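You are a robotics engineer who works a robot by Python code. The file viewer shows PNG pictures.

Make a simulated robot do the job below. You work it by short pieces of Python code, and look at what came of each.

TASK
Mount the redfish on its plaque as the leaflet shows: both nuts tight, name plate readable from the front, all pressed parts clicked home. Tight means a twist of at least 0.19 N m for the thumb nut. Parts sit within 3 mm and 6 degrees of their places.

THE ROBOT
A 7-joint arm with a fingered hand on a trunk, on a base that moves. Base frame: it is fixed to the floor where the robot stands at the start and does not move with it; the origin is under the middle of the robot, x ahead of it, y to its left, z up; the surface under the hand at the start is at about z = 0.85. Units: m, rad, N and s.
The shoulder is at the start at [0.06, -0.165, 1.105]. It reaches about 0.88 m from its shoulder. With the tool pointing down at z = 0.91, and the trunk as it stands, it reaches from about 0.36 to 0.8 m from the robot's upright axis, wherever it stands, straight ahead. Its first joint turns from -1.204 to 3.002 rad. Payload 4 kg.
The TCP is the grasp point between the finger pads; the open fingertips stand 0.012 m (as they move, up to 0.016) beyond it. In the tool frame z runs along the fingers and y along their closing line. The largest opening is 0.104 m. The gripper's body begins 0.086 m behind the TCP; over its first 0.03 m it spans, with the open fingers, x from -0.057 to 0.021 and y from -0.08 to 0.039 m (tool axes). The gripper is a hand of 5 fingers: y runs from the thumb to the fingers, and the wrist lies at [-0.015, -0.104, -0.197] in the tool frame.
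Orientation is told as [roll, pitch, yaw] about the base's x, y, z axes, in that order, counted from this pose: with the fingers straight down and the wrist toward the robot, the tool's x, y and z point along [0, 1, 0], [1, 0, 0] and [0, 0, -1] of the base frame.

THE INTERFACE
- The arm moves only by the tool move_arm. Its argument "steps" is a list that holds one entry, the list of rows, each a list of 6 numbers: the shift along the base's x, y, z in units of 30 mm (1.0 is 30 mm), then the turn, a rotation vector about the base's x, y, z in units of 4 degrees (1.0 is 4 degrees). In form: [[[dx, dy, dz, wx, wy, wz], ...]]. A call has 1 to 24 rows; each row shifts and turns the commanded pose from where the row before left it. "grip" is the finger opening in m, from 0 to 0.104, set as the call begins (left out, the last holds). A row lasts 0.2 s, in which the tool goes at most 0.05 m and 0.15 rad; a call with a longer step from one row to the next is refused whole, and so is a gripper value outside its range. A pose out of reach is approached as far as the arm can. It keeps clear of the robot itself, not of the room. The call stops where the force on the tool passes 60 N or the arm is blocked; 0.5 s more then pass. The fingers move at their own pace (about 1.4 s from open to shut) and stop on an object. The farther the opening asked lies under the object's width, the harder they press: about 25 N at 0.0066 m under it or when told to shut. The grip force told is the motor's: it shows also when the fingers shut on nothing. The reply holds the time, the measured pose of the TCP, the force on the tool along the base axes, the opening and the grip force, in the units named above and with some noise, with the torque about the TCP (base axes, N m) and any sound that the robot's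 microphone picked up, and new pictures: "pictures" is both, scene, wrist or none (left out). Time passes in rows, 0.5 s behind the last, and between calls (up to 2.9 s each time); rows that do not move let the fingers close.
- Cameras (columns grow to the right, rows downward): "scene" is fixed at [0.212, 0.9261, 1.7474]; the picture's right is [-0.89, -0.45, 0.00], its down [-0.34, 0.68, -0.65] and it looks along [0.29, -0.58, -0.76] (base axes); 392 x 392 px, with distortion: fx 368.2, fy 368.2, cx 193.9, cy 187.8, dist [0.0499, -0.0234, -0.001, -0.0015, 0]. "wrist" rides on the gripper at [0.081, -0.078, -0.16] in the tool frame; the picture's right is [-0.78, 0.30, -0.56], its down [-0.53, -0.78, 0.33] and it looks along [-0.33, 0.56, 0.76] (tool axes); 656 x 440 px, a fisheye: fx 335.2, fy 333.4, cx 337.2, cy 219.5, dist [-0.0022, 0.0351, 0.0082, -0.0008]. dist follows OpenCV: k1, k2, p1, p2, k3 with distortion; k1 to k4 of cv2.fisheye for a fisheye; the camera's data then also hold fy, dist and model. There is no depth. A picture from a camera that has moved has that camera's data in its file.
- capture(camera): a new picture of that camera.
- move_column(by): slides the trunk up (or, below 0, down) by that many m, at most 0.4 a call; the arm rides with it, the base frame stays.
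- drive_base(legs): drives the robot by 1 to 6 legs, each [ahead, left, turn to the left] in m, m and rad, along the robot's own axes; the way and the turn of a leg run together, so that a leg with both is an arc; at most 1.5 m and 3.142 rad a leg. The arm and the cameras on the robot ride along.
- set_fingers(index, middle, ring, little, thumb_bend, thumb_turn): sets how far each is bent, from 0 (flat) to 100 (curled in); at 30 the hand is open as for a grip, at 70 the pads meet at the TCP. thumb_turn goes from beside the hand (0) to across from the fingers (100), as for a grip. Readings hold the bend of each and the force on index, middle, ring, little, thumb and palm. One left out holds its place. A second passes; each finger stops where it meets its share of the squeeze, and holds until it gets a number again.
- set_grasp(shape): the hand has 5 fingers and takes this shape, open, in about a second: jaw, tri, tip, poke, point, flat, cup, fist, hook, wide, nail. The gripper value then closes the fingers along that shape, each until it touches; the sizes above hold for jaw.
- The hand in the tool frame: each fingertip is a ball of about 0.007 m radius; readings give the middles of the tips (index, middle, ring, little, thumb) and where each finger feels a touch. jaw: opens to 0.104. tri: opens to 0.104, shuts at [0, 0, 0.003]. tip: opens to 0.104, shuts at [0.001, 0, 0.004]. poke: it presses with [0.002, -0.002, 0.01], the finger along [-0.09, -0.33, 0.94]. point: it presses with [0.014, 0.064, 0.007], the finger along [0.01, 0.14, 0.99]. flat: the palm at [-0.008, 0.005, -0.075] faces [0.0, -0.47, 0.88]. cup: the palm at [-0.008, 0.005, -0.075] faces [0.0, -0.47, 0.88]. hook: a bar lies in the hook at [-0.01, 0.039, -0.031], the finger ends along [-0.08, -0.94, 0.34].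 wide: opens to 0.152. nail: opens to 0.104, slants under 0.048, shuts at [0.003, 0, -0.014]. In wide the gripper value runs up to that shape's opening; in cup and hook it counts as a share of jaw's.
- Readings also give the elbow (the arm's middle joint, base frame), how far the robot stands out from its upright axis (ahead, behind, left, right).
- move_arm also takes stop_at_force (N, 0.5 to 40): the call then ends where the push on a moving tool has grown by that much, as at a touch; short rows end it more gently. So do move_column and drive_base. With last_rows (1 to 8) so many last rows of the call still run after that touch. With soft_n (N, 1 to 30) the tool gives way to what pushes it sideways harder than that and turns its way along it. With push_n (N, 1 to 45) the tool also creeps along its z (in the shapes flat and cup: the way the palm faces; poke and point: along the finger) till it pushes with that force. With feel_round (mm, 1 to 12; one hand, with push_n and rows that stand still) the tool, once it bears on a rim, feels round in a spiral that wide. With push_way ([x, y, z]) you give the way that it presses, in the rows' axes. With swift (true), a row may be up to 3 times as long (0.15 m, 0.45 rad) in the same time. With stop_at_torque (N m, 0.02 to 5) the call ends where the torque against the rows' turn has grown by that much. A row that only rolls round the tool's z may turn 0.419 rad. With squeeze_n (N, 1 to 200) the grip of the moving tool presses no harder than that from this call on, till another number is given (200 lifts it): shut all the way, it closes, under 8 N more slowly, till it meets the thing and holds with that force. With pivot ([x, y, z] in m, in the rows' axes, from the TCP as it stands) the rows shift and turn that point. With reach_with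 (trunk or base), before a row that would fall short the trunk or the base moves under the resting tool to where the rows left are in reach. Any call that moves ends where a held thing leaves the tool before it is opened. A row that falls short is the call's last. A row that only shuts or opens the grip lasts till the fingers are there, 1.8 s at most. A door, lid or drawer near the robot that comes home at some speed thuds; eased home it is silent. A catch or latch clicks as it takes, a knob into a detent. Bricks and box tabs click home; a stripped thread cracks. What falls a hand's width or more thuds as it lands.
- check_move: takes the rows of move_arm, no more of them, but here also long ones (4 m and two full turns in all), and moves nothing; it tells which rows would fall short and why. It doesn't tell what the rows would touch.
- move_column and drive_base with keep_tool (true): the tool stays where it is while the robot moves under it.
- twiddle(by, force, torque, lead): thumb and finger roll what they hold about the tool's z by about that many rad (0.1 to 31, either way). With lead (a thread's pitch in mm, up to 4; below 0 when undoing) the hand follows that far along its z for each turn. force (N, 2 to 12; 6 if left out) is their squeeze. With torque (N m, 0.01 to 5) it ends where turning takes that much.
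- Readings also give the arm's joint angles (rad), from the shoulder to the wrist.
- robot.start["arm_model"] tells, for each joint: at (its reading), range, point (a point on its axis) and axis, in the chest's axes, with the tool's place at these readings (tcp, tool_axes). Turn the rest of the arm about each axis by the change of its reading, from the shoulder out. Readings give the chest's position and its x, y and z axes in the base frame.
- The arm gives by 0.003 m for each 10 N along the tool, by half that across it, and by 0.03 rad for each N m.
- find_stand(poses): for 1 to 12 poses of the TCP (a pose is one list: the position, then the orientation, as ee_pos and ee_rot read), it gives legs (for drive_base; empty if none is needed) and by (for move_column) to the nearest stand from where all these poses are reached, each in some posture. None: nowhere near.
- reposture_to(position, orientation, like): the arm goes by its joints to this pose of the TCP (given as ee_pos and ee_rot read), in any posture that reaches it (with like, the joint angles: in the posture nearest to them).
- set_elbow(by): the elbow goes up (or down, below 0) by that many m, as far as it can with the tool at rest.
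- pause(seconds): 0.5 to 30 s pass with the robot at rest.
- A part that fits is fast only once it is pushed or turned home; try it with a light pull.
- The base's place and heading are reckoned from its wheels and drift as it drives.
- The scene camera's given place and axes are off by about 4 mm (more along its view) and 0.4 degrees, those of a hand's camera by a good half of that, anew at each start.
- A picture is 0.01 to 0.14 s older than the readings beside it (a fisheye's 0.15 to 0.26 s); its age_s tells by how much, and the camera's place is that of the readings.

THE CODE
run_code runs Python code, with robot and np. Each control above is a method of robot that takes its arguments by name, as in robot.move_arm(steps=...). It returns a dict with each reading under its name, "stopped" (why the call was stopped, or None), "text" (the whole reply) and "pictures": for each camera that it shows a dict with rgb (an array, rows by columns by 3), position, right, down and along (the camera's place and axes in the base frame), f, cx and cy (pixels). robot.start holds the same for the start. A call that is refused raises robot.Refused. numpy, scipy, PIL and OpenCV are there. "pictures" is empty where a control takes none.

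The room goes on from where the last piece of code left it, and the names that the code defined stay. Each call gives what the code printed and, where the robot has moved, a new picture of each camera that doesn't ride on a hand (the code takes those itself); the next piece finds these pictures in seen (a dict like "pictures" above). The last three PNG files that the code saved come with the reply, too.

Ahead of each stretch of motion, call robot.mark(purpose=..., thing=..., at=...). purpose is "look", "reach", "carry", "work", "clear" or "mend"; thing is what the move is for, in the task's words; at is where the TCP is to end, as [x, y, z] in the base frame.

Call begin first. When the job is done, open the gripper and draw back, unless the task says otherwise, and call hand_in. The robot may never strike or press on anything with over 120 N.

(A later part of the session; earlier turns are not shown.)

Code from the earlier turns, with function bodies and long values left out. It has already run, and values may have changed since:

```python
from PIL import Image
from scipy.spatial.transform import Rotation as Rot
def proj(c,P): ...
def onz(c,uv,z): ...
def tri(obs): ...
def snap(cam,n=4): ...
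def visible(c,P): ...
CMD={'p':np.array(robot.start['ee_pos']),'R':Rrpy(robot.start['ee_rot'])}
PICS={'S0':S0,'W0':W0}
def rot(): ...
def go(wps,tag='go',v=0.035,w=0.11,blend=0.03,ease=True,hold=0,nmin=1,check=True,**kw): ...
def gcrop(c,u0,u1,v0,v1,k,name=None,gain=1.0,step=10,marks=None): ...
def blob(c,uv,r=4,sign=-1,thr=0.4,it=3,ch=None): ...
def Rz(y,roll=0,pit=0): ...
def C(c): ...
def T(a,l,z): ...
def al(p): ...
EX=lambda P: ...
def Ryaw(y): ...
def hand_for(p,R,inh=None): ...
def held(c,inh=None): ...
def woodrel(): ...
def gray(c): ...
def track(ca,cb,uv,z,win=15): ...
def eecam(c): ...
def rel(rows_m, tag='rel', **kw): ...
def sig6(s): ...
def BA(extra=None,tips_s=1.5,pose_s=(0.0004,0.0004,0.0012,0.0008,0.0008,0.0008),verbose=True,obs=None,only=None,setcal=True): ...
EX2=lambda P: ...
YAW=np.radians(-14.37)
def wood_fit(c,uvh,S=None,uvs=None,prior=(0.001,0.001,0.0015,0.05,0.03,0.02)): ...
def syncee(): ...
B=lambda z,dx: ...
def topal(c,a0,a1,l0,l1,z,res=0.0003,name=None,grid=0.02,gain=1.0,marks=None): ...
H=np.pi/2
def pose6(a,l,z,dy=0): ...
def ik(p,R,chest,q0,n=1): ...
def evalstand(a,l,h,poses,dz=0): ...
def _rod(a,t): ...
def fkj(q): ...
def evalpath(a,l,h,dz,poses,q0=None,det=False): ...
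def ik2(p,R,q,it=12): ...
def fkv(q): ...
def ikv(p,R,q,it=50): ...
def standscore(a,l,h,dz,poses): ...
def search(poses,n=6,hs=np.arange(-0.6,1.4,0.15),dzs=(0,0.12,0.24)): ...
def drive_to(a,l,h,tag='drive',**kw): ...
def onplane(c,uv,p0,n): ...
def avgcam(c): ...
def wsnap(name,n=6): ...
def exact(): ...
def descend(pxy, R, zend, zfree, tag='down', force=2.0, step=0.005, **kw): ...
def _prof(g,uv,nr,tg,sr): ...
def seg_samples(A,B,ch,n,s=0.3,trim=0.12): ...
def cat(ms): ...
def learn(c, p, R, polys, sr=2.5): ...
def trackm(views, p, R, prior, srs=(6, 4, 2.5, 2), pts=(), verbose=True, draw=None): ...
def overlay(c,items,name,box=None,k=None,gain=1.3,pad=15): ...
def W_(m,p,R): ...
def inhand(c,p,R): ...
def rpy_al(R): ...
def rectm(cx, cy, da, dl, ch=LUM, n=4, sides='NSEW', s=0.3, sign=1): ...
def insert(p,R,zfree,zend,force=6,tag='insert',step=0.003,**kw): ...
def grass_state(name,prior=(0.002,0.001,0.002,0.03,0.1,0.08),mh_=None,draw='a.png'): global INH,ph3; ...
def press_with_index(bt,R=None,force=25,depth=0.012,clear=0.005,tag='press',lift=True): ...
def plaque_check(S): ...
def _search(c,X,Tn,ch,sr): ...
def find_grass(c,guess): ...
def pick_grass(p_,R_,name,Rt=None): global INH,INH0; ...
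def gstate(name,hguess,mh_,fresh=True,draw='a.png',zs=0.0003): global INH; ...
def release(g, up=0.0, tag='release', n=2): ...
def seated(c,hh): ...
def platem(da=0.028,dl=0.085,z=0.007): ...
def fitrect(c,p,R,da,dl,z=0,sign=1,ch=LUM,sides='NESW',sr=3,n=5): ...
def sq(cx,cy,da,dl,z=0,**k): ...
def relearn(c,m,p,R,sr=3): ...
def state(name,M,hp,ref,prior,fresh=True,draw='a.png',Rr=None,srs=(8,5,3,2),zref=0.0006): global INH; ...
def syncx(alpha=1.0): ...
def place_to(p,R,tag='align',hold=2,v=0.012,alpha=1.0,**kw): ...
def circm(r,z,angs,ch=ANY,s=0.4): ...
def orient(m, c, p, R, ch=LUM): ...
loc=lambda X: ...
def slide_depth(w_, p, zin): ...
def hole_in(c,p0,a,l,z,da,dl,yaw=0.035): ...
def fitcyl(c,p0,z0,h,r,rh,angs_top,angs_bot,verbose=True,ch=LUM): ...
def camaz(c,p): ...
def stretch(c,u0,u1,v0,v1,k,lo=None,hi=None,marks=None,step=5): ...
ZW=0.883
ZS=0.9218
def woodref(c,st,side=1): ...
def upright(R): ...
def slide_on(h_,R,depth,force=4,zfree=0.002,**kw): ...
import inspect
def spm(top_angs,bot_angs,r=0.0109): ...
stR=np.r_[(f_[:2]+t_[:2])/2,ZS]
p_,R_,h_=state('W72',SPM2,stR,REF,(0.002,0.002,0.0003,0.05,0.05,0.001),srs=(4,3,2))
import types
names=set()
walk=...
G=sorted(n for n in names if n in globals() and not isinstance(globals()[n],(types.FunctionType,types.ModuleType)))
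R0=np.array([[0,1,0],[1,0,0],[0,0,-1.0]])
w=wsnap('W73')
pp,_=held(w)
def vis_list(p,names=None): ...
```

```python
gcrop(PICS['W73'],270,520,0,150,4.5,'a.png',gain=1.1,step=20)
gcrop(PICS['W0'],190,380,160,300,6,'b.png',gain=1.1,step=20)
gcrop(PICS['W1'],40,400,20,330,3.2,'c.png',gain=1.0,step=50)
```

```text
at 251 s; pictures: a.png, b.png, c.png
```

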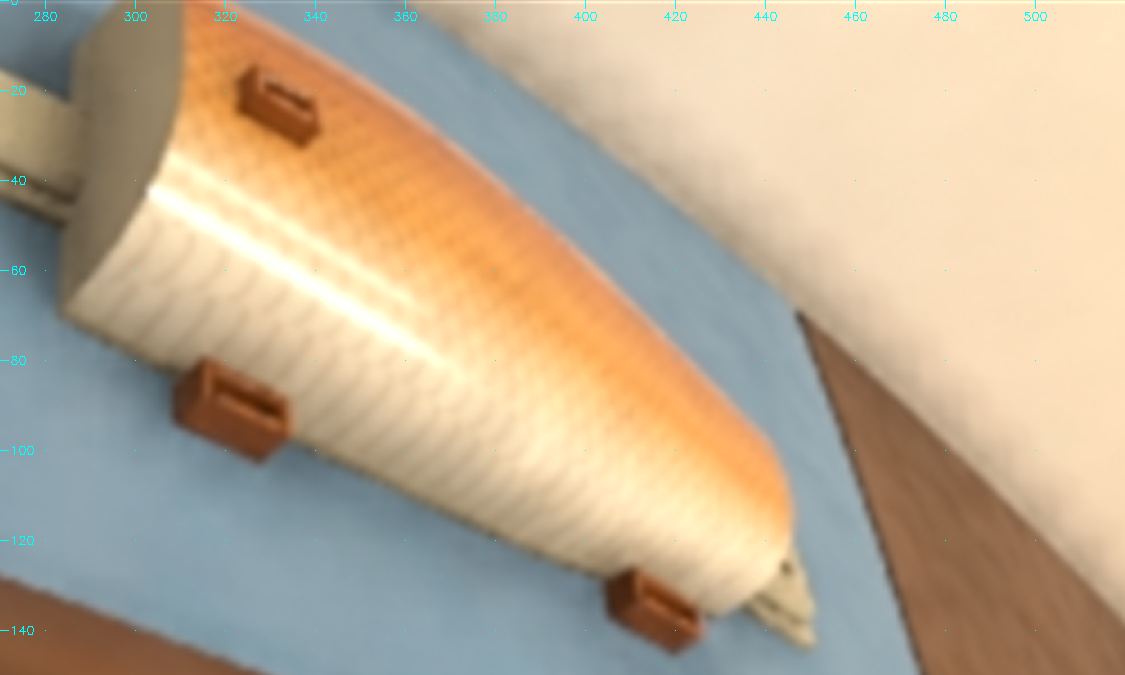

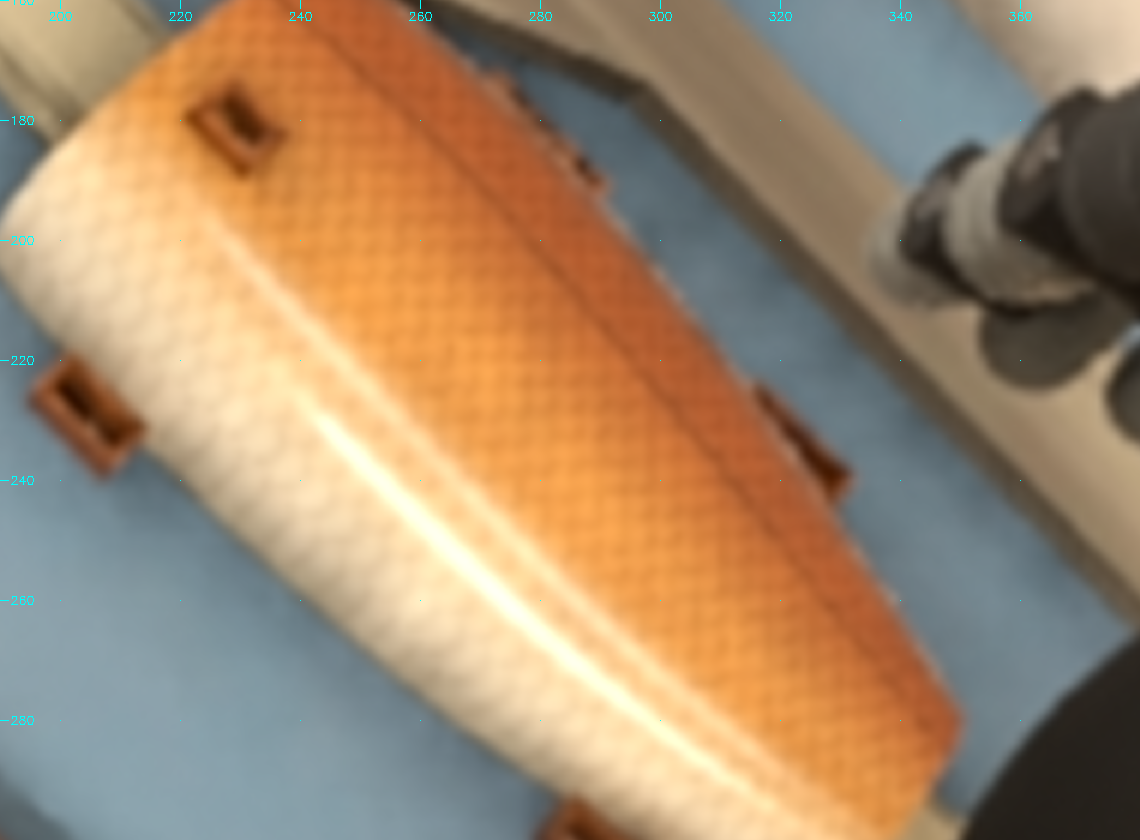

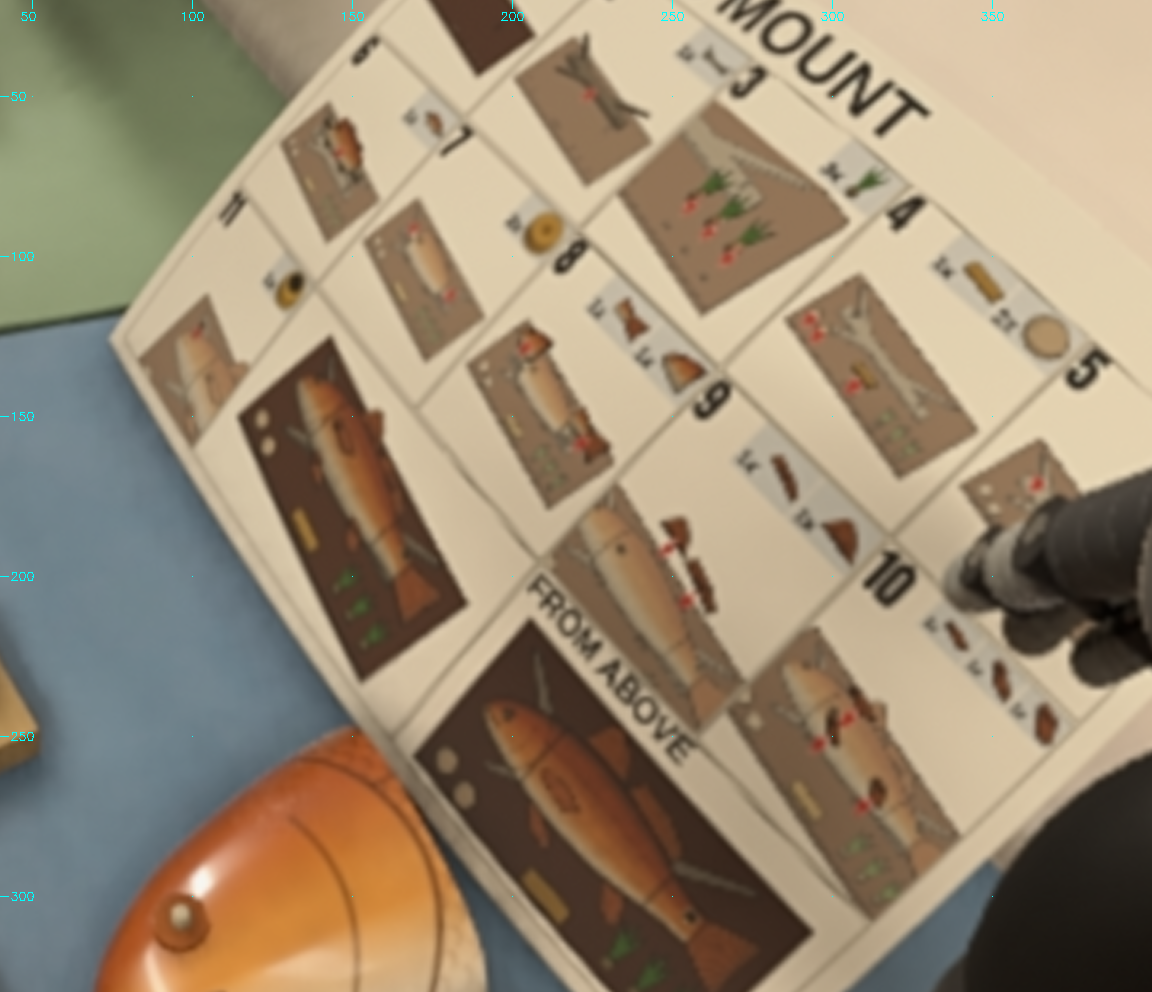

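```python
gcrop(PICS['W71'],200,460,0,180,4.5,'a.png',gain=1.1,step=20)
gcrop(PICS['W0'],150,400,100,350,4.4,'b.png',gain=1.1,step=20)
S=snap('scene',6); PICS['S10']=S
gcrop(S,170,260,80,150,12,'c.png',gain=1.2,step=10)
```

```text
at 251 s; pictures: a.png, b.png, c.png
```

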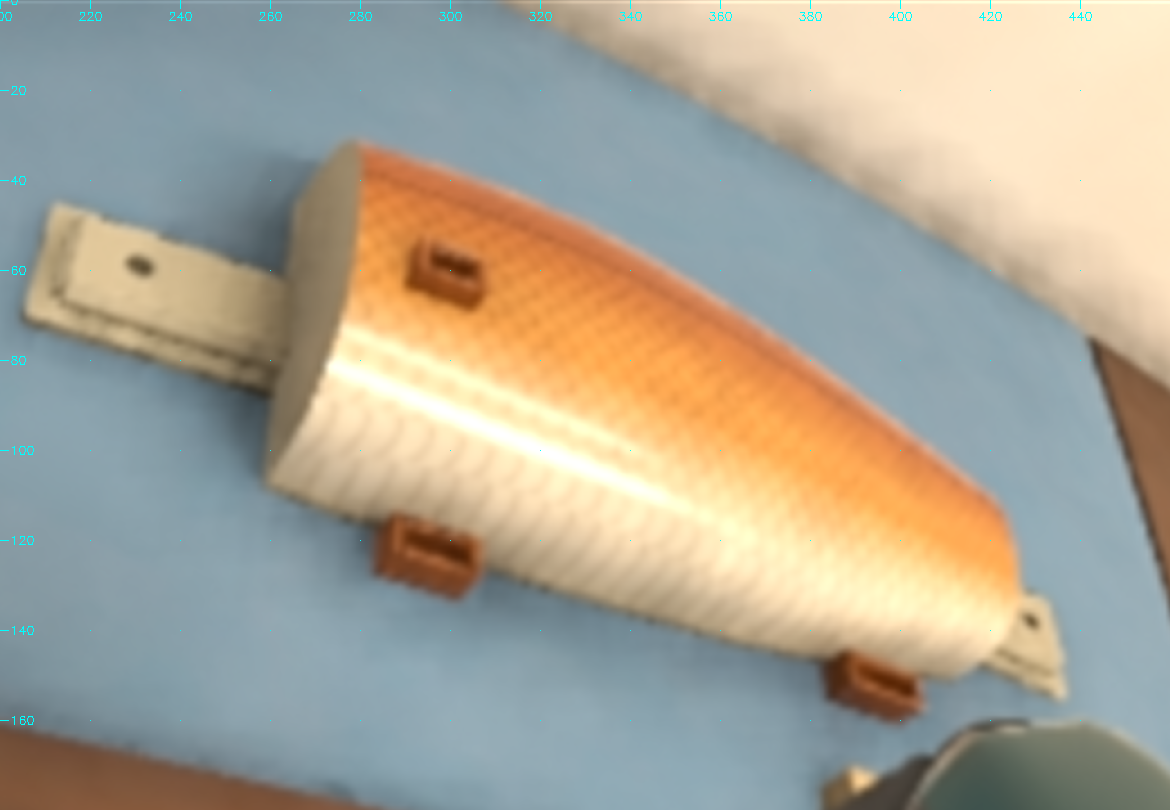

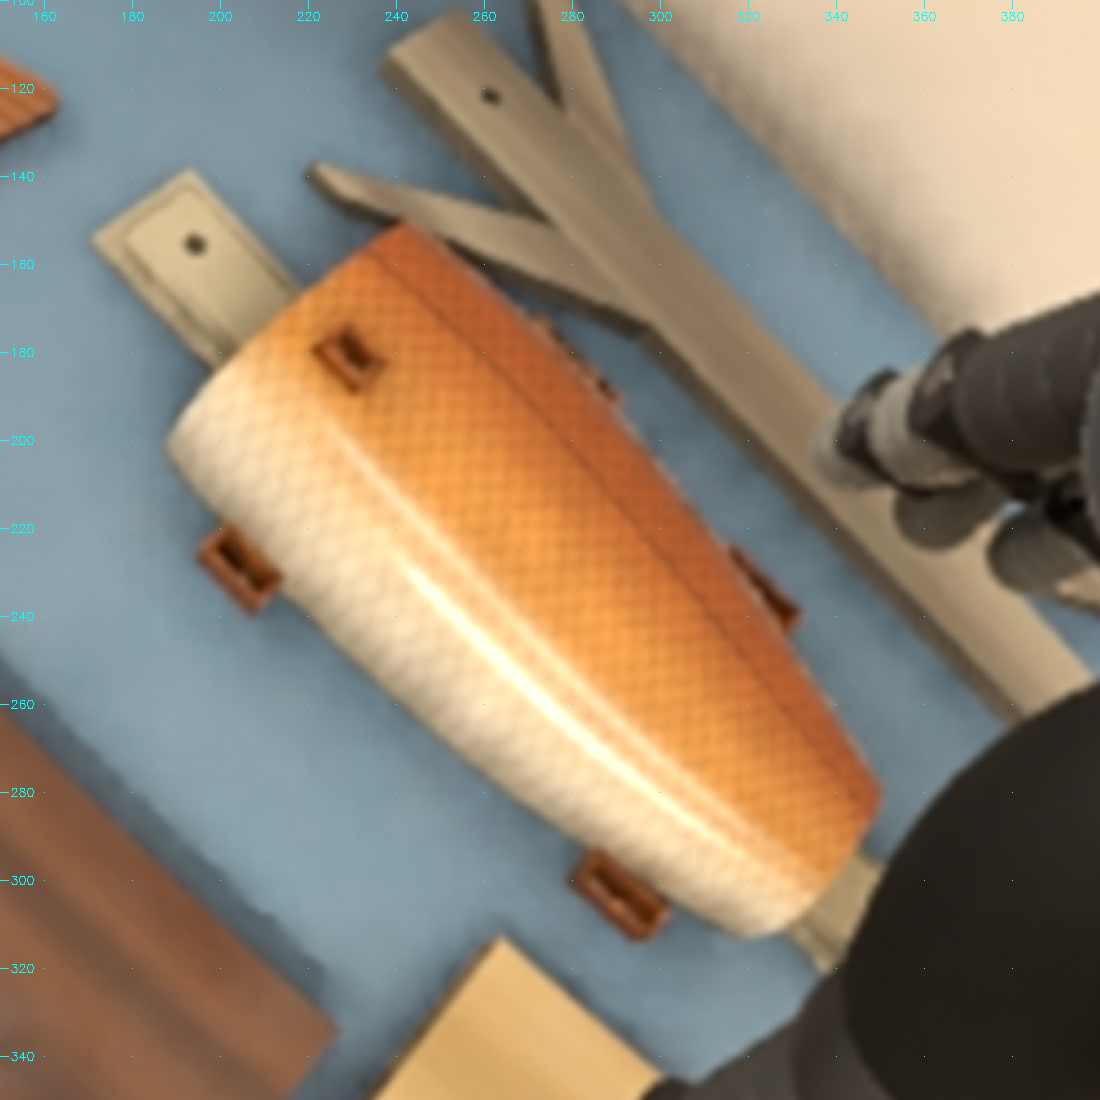

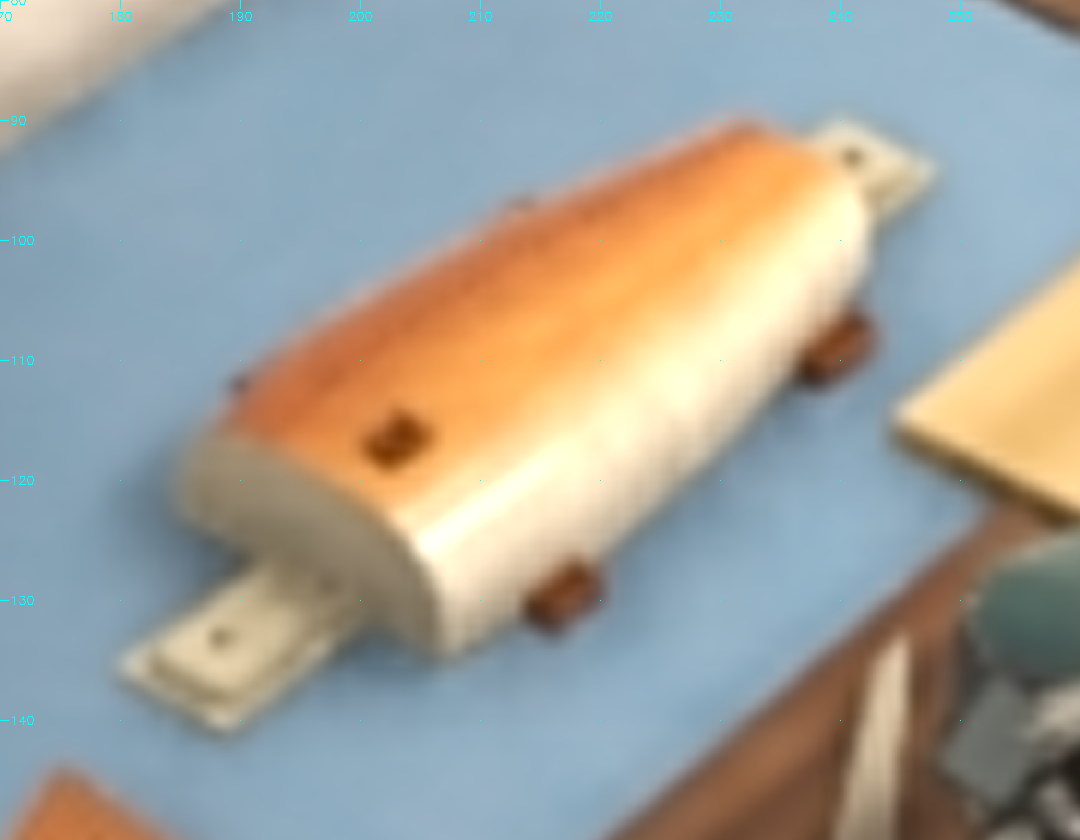

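```python
c71=C('W71'); c0=C('W0'); cs=C('S10')
OFF=np.array([0.003,0.001,0])
c0=dict(c0); c0['position']=np.array(c0['position'])+OFF
cs=dict(cs); cs['position']=np.array(cs['position'])+OFF
def t3(*v):
    r=tri(list(v)); return r
print('hL',t3((c71,blob(PICS['W71'],(231.2,58.7),4)),(c0,blob(PICS['W0'],(194.5,155.6),4)),(cs,(188.3,133.1))))
print('hR',t3((c71,blob(PICS['W71'],(429,137.8),3)),(cs,(241,93))))
print('pect',t3((c71,(301,58.7)),(c0,(230,180.6))))
print('pelv',t3((c71,(297,120.3)),(c0,(205,227.7))))
print('anal',t3((c71,(396.5,151.3)),(c0,(291.2,303))))
print('corner',t3((c71,(259.3,106.5)),(c0,(188.3,200.5))))
a=topal(c0,0.56,0.78,-0.2,0.25,0.85,res=0.0004,grid=0.02); b=topal(c71,0.56,0.78,-0.2,0.25,0.85,res=0.0004,grid=0.02)
Image.fromarray(np.vstack([a,b])).save('a.png')
```

```text
hL (array([0.6866, 0.0254, 0.8597]), [array([-0.5, -0.3]), array([0.3, 0.1]), array([0.1, 0. ])])
hR (array([ 0.6073, -0.2913,  0.856 ]), [array([-0.5, -0.1]), array([ 0.2, -0.1])])
pect (array([ 0.6567, -0.0358,  0.9059]), [array([-0. , -0.1]), array([-0. ,  0.1])])
pelv (array([ 0.6028, -0.0414,  0.8628]), [array([-0.1, -0.4]), array([-0. ,  0.3])])
anal (array([ 0.5725, -0.1902,  0.8619]), [array([-0.2, -0.6]), array([-0.1,  0.7])])
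corner (array([ 0.6263, -0.0037,  0.8523]), [array([-0.4, -1.1]), array([-0.1,  1. ])])
at 251 s; pictures: a.png
```

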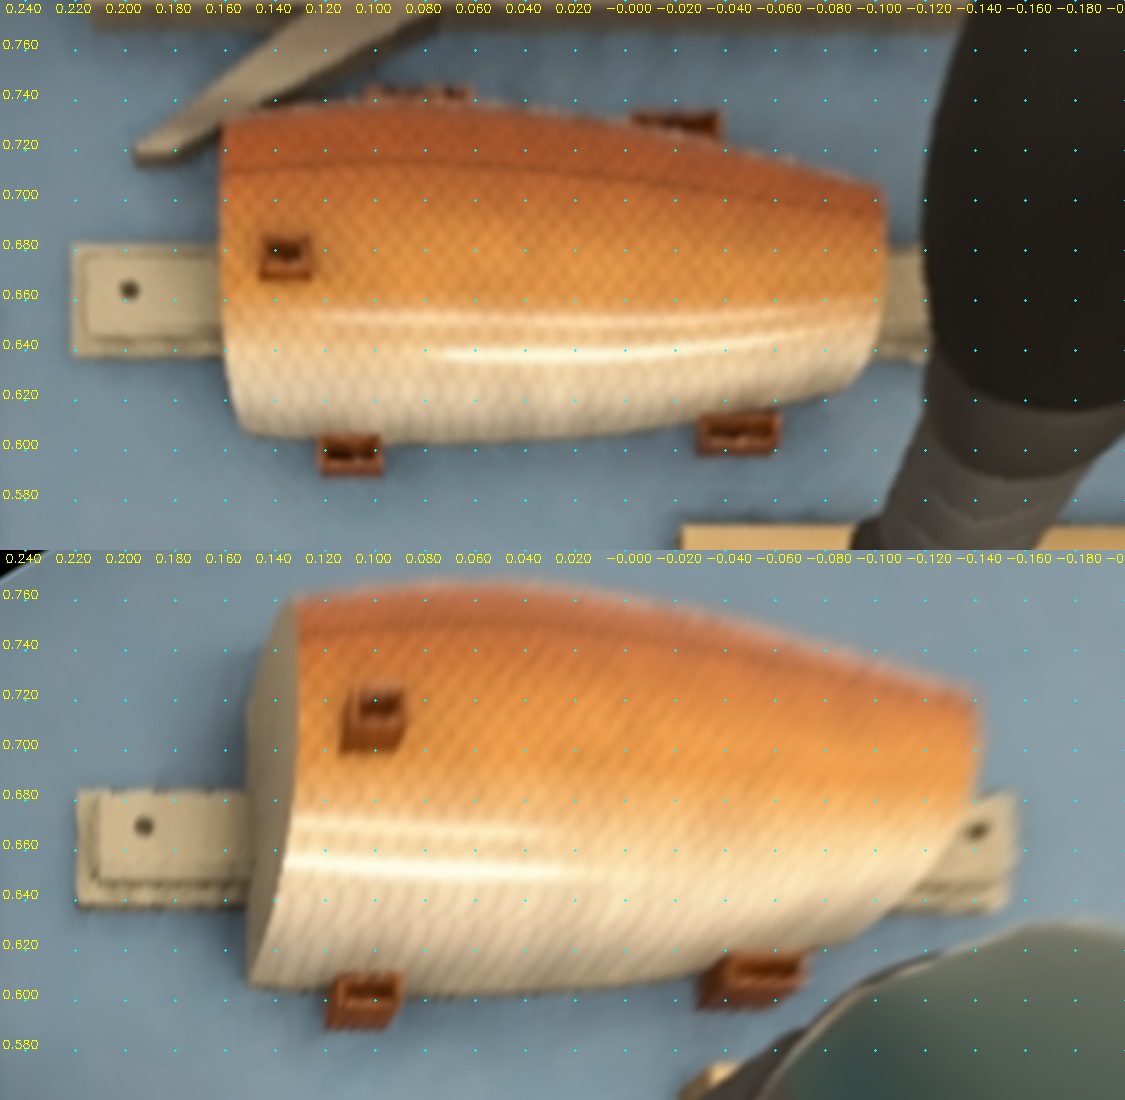

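```python
d=np.radians
body=[(0.659,0.045,0.865,0),(0.659,0.045,0.95,0),(0.391,0.312,0.95,0),(0.391,0.312,0.91,0)]
def best_yaw(a0,l0,h,dz,pt,yaws):
    s=[standscore(a0,l0,h,dz,[pt+(y,),pt+(y,)]).min() for y in yaws]; return np.round(s,2)
def score(a0,l0,h,dz):
    sb=standscore(a0,l0,h,dz,body).min()
    nuts=max(standscore(a0,l0,h,dz,[(0.486,-0.077,0.87,y),(0.391,0.463,0.93,y),(0.505,-0.176,0.87,y),(0.391,0.142,0.93,y)]).min() for y in d([20,0,-20,-40]))
    tail=standscore(a0,l0,h,dz,[(0.602,0.35,0.87,0),(0.391,0.11,0.92,0)]).min()
    head=max(standscore(a0,l0,h,dz,[(0.6,0.493,0.87,y),(0.391,0.52,0.92,y-H)]).min() for y in d([90,0]))
    fins=standscore(a0,l0,h,dz,[(0.27,-0.06,0.87,0),(0.31,-0.17,0.87,0),(0.44,-0.17,0.87,0),(0.46,0.35,0.92,0),(0.32,0.38,0.92,0),(0.32,0.22,0.92,0)]).min()
    return np.array([sb,nuts,tail,head,fins])
res=[]
for a0 in np.arange(-0.25,0.01,0.05):
  for l0 in np.arange(-0.1,0.7,0.05):
    for h in np.arange(-0.6,1.0,0.15):
      for dz in (0.04,0.12,0.2):
        s=score(a0,l0,h,dz); res.append(np.r_[s.min(),s[:4].min(),s[:3].min(),a0,l0,h,dz,s])
res=np.array(res)
for k in range(3): print(res[np.argsort(-res[:,k])[:6]].round(2)); print()
print(score(-0.17,0.67,0,0.12))
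```

```text
[[-0.14 -0.14  0.14 -0.05  0.3   0.    0.04  0.27  0.2   0.14 -0.14 -0.06]
 [-0.15 -0.12  0.05 -0.    0.3   0.    0.12  0.17  0.11  0.05 -0.12 -0.15]
 [-0.21 -0.11 -0.02 -0.    0.3   0.    0.04  0.13  0.04 -0.02 -0.11 -0.21]
 [-0.28 -0.2   0.01 -0.    0.3   0.    0.2   0.17  0.16  0.01 -0.2  -0.28]
 [-0.29 -0.29  0.18 -0.05  0.3   0.    0.12  0.29  0.19  0.18 -0.29  0.02]
 [-0.41 -0.01 -0.01 -0.1   0.35  0.    0.04 -0.01  0.35  0.35 -0.01 -0.41]]

[[-0.98  0.1   0.1  -0.05  0.4   0.    0.04  0.1   0.19  0.25  0.16 -0.98]
 [-1.    0.05  0.05 -0.05  0.4   0.    0.12  0.05  0.24  0.3   0.15 -1.  ]
 [-1.    0.04  0.04 -0.    0.4   0.    0.12  0.04  0.1   0.17  0.16 -1.  ]
 [-0.57  0.03  0.09 -0.    0.35  0.    0.12  0.09  0.09  0.09  0.03 -0.57]
 [-0.49  0.02  0.18 -0.05  0.35  0.    0.04  0.2   0.18  0.18  0.02 -0.49]
 [-0.48  0.02  0.07 -0.    0.35  0.    0.2   0.1   0.14  0.07  0.02 -0.48]]

[[-1.   -1.    0.32 -0.15  0.2   0.3   0.04  0.35  0.38  0.32 -1.    0.08]
 [-1.   -1.    0.28 -0.15  0.15  0.45  0.04  0.49  0.35  0.28 -1.   -0.02]
 [-1.   -1.    0.26 -0.15  0.25  0.45  0.12  0.26  0.34  0.26 -1.    0.06]
 [-1.   -1.    0.26 -0.15  0.25  0.45  0.04  0.32  0.28  0.26 -1.    0.02]
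 [-1.   -1.    0.26 -0.15  0.2   0.45  0.12  0.36  0.36  0.26 -1.    0.14]
 [-1.   -1.    0.25 -0.15  0.2   0.45  0.04  0.42  0.3   0.25 -1.    0.07]]

[-1.     -1.     -0.9377  0.2101 -1.    ]
at 251 s; pictures: none, as the robot has not moved
```

```python
res=[]
for a0 in np.arange(-0.12,0.001,0.02):
  for l0 in np.arange(0.3,0.5,0.02):
    for h in np.arange(-0.3,0.45,0.075):
      for dz in (0.0,0.04,0.08,0.12,0.16):
        s=score(a0,l0,h,dz); res.append(np.r_[s[:4].min(),a0,l0,h,dz,s])
res=np.array(res); print(res[np.argsort(-res[:,0])[:14]].round(2))
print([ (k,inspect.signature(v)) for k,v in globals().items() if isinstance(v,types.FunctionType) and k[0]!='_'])
```

```text
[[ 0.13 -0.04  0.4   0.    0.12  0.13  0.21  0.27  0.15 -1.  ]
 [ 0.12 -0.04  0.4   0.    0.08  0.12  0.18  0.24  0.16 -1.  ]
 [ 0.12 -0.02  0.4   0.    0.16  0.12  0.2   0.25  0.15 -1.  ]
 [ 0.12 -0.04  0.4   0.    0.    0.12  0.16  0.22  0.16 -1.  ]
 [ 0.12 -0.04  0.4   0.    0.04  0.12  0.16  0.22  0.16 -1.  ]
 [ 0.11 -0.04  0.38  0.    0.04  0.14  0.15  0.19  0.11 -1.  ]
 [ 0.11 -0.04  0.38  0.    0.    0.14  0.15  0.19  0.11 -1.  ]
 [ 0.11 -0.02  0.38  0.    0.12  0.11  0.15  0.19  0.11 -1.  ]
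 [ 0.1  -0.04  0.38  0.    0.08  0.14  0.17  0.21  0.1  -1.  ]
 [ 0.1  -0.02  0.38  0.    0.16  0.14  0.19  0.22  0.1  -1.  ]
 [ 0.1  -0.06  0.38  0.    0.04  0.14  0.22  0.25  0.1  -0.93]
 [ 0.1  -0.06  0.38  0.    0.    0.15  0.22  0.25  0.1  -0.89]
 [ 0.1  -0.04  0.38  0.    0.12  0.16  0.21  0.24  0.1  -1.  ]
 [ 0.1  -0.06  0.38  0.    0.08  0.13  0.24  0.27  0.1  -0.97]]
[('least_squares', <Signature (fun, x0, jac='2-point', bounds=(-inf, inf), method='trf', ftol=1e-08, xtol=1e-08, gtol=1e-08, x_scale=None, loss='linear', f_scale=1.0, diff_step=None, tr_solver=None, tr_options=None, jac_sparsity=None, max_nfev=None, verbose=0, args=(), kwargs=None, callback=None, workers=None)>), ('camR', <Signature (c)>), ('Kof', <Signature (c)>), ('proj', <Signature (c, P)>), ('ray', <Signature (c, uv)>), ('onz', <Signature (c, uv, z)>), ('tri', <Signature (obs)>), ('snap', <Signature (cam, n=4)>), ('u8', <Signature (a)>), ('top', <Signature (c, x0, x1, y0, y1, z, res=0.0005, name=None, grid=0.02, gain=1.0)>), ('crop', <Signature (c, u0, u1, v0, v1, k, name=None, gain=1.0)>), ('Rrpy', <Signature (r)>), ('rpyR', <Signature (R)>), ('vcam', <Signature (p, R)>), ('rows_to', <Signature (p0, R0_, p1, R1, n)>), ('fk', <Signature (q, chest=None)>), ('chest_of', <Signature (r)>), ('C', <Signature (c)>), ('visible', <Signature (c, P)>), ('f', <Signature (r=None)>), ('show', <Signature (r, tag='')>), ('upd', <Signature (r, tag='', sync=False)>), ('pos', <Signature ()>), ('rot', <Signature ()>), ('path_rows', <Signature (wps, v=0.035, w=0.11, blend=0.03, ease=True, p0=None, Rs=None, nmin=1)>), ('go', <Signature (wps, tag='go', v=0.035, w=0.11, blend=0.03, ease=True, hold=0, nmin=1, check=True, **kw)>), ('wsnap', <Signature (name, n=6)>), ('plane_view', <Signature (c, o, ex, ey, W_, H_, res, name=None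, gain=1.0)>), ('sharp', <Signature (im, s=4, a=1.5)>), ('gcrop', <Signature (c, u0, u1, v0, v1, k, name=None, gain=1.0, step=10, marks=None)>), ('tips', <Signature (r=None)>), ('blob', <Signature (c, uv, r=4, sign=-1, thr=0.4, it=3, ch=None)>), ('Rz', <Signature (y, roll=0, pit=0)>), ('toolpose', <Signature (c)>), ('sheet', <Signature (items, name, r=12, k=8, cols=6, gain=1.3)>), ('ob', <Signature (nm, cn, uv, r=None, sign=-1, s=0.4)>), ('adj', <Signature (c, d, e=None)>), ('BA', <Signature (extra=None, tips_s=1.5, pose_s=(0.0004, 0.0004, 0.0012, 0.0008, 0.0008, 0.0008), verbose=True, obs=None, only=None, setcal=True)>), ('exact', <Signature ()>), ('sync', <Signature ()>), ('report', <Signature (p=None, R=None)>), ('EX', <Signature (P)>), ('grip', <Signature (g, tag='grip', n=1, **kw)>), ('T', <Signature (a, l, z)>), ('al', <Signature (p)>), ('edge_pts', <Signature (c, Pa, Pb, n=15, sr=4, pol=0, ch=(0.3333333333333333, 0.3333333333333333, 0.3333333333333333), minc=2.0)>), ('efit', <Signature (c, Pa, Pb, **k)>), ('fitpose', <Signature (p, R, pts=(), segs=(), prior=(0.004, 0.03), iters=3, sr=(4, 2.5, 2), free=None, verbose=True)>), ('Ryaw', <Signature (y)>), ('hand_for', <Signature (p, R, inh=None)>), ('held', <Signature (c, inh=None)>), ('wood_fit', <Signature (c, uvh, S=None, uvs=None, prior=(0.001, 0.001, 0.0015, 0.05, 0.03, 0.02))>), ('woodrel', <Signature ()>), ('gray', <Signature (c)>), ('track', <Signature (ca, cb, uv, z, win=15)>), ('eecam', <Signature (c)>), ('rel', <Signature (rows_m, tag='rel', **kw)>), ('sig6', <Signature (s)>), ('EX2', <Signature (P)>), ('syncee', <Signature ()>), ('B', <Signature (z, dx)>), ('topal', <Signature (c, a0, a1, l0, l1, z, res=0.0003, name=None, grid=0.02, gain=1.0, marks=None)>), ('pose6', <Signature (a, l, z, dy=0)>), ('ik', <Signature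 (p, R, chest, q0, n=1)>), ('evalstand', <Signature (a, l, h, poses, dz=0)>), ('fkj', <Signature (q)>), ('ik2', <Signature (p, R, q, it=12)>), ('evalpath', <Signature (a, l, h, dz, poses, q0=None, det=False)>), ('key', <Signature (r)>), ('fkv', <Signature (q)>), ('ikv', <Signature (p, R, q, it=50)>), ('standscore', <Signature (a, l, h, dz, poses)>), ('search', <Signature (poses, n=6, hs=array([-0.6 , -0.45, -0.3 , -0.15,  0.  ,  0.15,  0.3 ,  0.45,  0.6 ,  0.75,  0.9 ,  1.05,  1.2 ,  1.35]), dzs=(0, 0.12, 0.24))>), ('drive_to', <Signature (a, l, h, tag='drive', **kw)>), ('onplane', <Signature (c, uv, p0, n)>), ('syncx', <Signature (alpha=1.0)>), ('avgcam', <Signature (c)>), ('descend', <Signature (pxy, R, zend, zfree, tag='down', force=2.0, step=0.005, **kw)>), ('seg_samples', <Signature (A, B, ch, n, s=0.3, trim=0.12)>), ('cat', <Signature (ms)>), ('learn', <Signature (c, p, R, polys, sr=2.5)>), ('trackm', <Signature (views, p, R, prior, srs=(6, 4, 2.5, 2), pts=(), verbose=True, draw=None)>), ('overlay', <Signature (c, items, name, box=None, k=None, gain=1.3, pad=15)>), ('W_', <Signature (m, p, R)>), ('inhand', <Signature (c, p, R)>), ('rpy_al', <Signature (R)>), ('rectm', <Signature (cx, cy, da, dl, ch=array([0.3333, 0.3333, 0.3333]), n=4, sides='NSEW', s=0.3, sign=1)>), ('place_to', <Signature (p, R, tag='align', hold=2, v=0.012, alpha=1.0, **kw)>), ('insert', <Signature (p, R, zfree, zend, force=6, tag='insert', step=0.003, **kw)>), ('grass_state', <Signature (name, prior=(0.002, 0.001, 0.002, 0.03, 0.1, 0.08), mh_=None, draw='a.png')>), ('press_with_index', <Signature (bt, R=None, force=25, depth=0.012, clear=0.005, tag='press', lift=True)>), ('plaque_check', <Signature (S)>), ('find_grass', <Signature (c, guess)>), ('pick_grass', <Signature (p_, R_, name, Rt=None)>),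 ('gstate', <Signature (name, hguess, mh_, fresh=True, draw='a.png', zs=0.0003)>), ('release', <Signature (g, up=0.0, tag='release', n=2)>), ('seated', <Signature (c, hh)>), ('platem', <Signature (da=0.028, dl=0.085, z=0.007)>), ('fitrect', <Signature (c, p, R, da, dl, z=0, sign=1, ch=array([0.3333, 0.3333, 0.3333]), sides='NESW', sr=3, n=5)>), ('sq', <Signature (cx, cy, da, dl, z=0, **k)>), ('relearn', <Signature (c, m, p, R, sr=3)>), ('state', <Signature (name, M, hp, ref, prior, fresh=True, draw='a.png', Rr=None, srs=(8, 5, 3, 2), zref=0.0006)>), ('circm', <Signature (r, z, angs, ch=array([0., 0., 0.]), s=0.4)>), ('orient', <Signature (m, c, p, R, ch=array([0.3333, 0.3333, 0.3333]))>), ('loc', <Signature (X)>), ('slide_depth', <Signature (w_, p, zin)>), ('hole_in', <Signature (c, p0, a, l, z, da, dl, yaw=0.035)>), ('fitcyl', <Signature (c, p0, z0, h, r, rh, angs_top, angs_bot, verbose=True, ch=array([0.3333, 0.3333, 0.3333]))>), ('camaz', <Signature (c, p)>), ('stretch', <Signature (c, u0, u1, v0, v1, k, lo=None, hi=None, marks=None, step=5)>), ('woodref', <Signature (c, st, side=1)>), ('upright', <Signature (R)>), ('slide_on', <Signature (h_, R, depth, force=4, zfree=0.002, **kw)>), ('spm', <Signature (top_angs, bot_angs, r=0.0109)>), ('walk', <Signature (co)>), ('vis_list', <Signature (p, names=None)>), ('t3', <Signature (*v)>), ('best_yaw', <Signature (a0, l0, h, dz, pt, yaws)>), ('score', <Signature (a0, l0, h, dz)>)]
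at 251 s; pictures: none, as the robot has not moved
```

```python
robot.mark(purpose="clear",thing="spacer",at=[0.417,0.045,0.99])
release(0.036,up=0.001)
p=CMD['p'].copy()
go([(p+[0,0,0.045],None),(np.r_[p[:2],0.99],Rz(YAW))],tag='lift',v=0.03,hold=2)
w=wsnap('W74'); c=C(w)
gcrop(w,0,656,0,440,1.7,'a.png',gain=1.1,step=50)
gcrop(w,220,320,270,350,10,'b.png',gain=1.4,step=10)
```

```text
release t=252.8 pos [0.4174, 0.0446, 0.8966] rot [-0.081, -0.054, -0.682] F [-0.2, 0.2, 0.3] M [0.0, 0.0, 0.01] w 0.0355 gf 0.1 ff [0.0, 0.0, 0.1, 0.0, 0.0, 0.0] 
   | joints allow a turn about the tool's z of: [2.269, -0.349]
CHECK: would fall short: row 6, 7 (row 6: joint 7 at its end (1 is at the shoulder); short by 0.004 m and 0.052 rad; another posture of the arm reaches the last pose; with reach_with the robot looks for a place from which the rows are in reach)
fingertips at the last pose, as now bent (base frame): [[0.443, 0.047, 0.986], [0.439, 0.03, 0.986], [0.404, 0.022, 1.046], [0.4, 0.012, 1.052], [0.392, 0.051, 0.987]]
Traceback (most recent call last):
  File "code122", line 4, in <module>
    go([(p+[0,0,0.045],None),(np.r_[p[:2],0.99],Rz(YAW))],tag='lift',v=0.03,hold=2)
    ~~^^^^^^^^^^^^^^^^^^^^^^^^^^^^^^^^^^^^^^^^^^^^^^^^^^^^^^^^^^^^^^^^^^^^^^^^^^^^^
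  File "code6", line 47, in go
    if not t.startswith('every'): print('CHECK:',t); raise RuntimeError('not in reach')
                                                     ^^^^^^^^^^^^^^^^^^^^^^^^^^^^^^^^^^
RuntimeError: not in reach
at 253 s; pictures: scene
```

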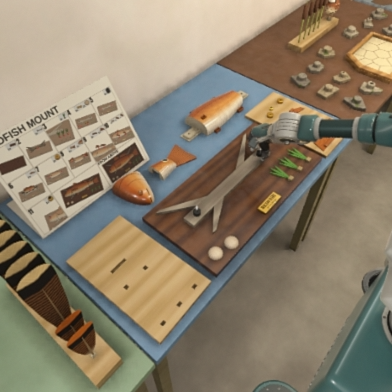

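```python
p=CMD['p'].copy()
go([(p+[0,0,0.045],None),(np.r_[p[:2],0.99],Rz(YAW-np.radians(22)))],tag='lift',v=0.03,hold=2)
w=wsnap('W74'); c=C(w)
gcrop(w,0,656,0,440,1.7,'a.png',gain=1.1,step=50)
gcrop(w,220,320,270,350,10,'b.png',gain=1.4,step=10)
```

```text
lift t=254.3 pos [0.4164, 0.0443, 0.9872] rot [-0.002, -0.006, -0.637] F [-0.1, -0.2, 0.5] M [-0.03, -0.02, 0.0] w 0.0355 gf 0.0 ff [0.0, 0.1, 0.0, 0.0, 0.1, 0.0] 
   | mean force: [0.1, 0.09, 0.11] | joints allow a turn about the tool's z of: [2.269, -0.175]
   err [-0.3 -0.8 -2.8] [-0.3  -0.21 -0.13]
at 254 s; pictures: scene, a.png, b.png
```

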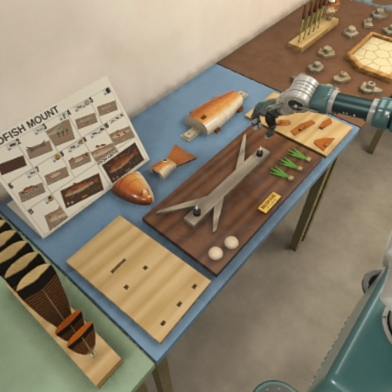

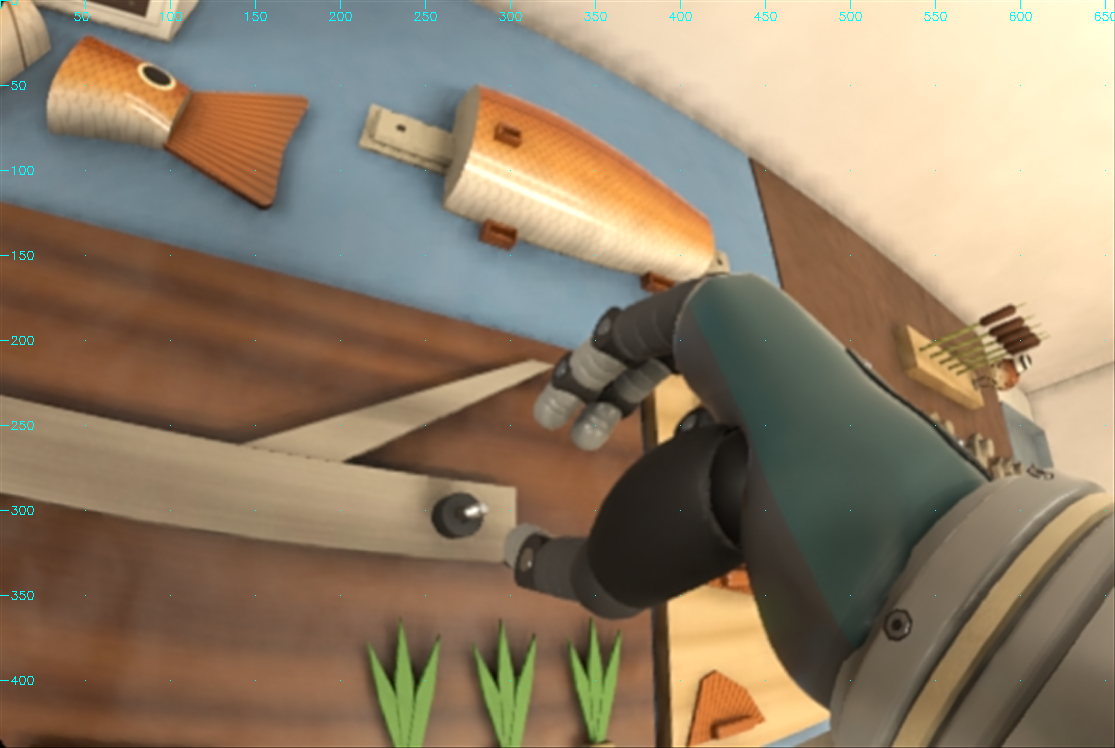

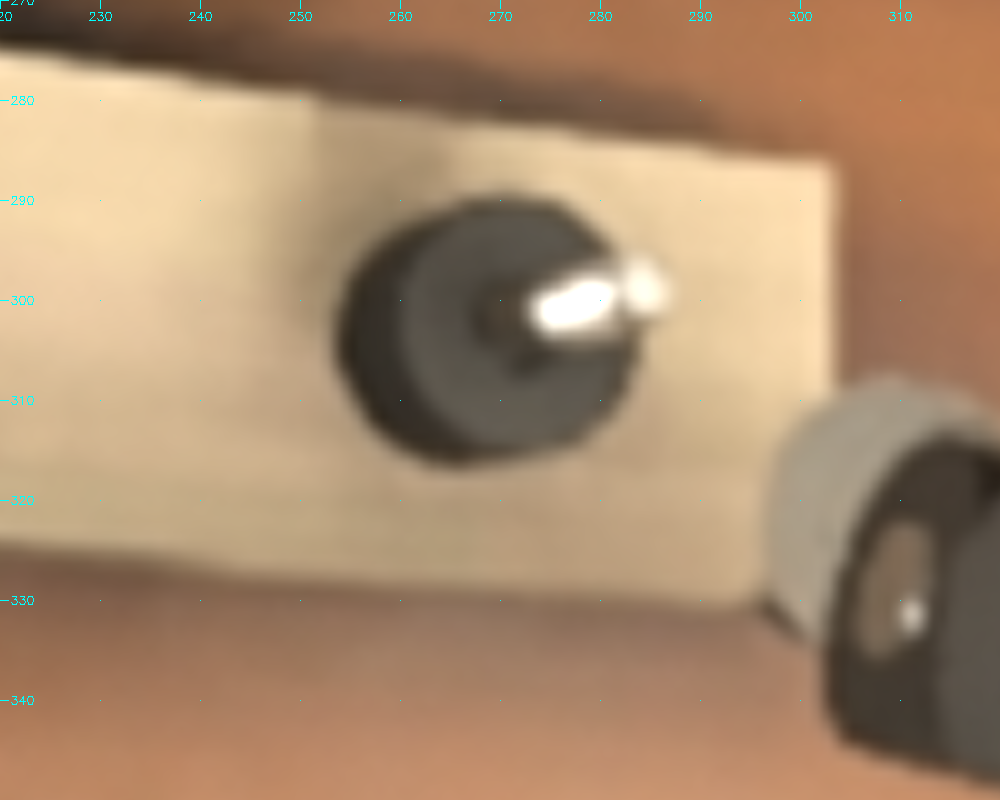

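```python
az0=camaz(c,stR)
M=cat([circm(0.0109,0.0135,az0+np.arange(100,261,16),s=0.3),circm(0.0109,0.0135,az0+np.arange(-60,61,15),s=0.4),circm(0.0109,0.0,az0+np.arange(-70,71,10),s=0.3)])
p_,R_=trackm([(c,M)],np.r_[stR[:2],ZW],np.eye(3),(0.002,0.002,0.0001,0.02,0.02,0.001),srs=(3,2.5,2))
print('spacer at ZW',al(p_),'stud tip',al(onz(c,(284.3,298.7),ZS)))
robot.mark(purpose="reach",thing="body",at=[float(x) for x in T(0.659,0.045,0.865)])
r=drive_to(-0.04,0.39,0.0)
print(r['text'])
w=wsnap('W75'); c=C(w)
gcrop(w,0,656,0,440,1.7,'a.png',gain=1.1,step=50)
```

```text
fit [ 0.9 -0.1 -0. ] [ 0.9 -0.  -0. ] sd [0.2 0.2 0.1] [0.8 0.8 0.1] n 33/35 med 0.11 p90 0.28
spacer at ZW [0.3912 0.1419 0.883 ] stud tip [0.3908 0.1426 0.9218]
leg [ 0.1277 -0.2735] -0.008803813511585157 target [0.058  0.3877]
drive t=257.0 pos [0.4741, -0.2633, 0.9902] rot [-0.003, -0.003, -0.642] F [0.1, -0.6, 0.9] M [-0.02, -0.01, -0.03] w 0.0355 gf 0.0 ff [0.0, 0.1, 0.0, 0.0, 0.0, 0.0] 
[0.0593, 0.3801, -0.244] [0.0613, 0.3737, 1.2264]
t: 257.0
ee_pos: [0.4741, -0.2633, 0.9902]
ee_rot: [-0.003, -0.003, -0.642]
ft_force: [0.1, -0.6, 0.9]
moment: [-0.02, -0.01, -0.03]
gripper_width: 0.0355
finger_force: 0.0
shape: tri
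bend: [56.0, 56.0, 95.0, 96.0, 56.0, 100.0]
finger forces: [0.0, 0.1, 0.0, 0.0, 0.0, 0.0]
fingertips: [[0.0089, 0.0247, 0.004], [-0.0083, 0.0251, 0.0046], [-0.0246, -0.0071, -0.057], [-0.036, -0.008, -0.0616], [-0.0003, -0.0259, 0.0027]]
joint angles: [1.662, 1.41, -1.787, 1.503, -1.929, 0.887, -2.501]
elbow: [0.0703, -0.1383, 1.2293]
trunk travel left (down, up): [-0.721, 0.189]
robot x, y, heading: [0.0593, 0.3801, -0.244]
stands out: [0.614, 0.24, 0.24, 0.587]
chest position: [0.0613, 0.3737, 1.2264]
chest axes: [[0.9701, -0.2428, -0.0015], [0.2428, 0.9701, 0.0037], [0.0006, -0.004, 1.0]]
at 257 s; pictures: scene, a.png
```

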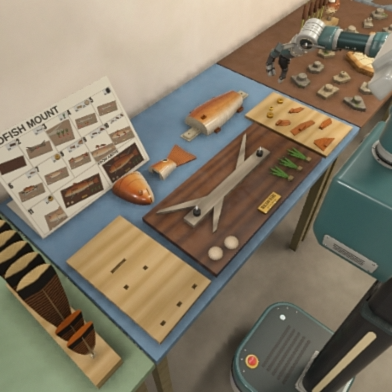

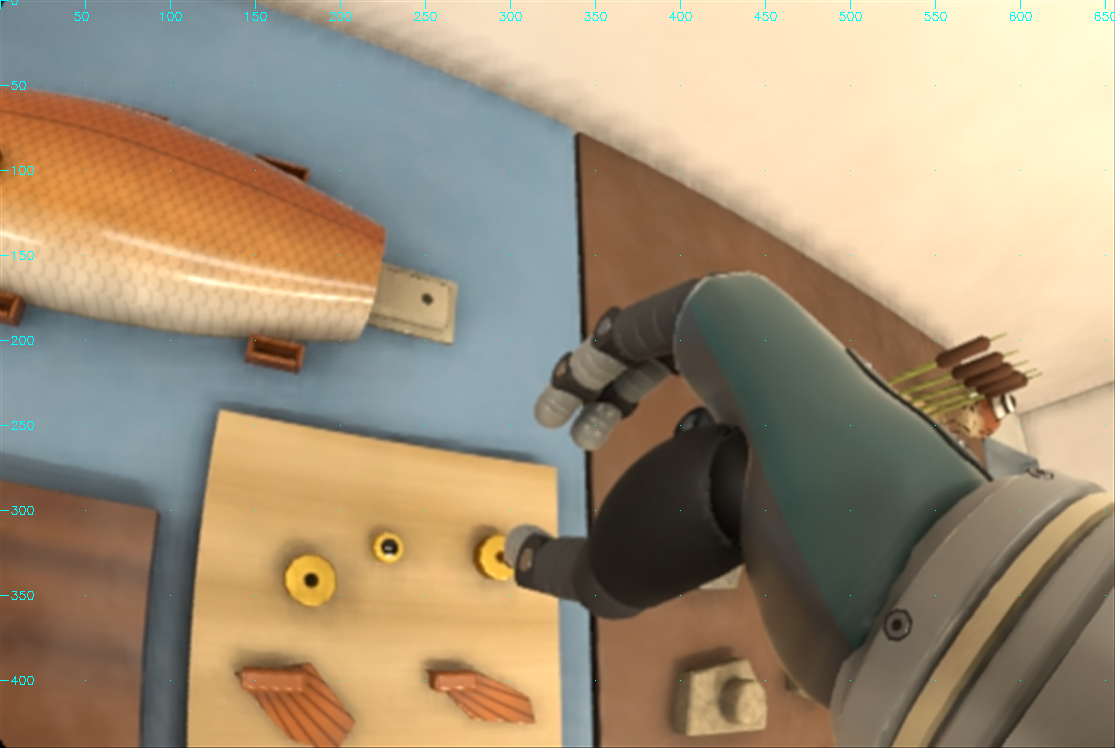

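```python
c75=C('W75'); c74=C('W74')
print('hR',al(onz(c75,blob(PICS['W75'],(251.3,175.7),5),0.86)))
print('hL',al(onz(c74,blob(PICS['W74'],(236,75),4),0.86)))
a=topal(c75,0.42,0.76,-0.22,0.14,0.862,res=0.00035,grid=0.02,name='a.png')
gcrop(PICS['W75'],150,320,295,365,7,'b.png',gain=1.0,step=10)
gcrop(PICS['W75'],130,280,110,230,7,'c.png',gain=1.1,step=10)
```

```text
hR [ 0.6578 -0.1286  0.86  ]
hL [0.6572 0.1949 0.86  ]
at 257 s; pictures: a.png, b.png, c.png
```

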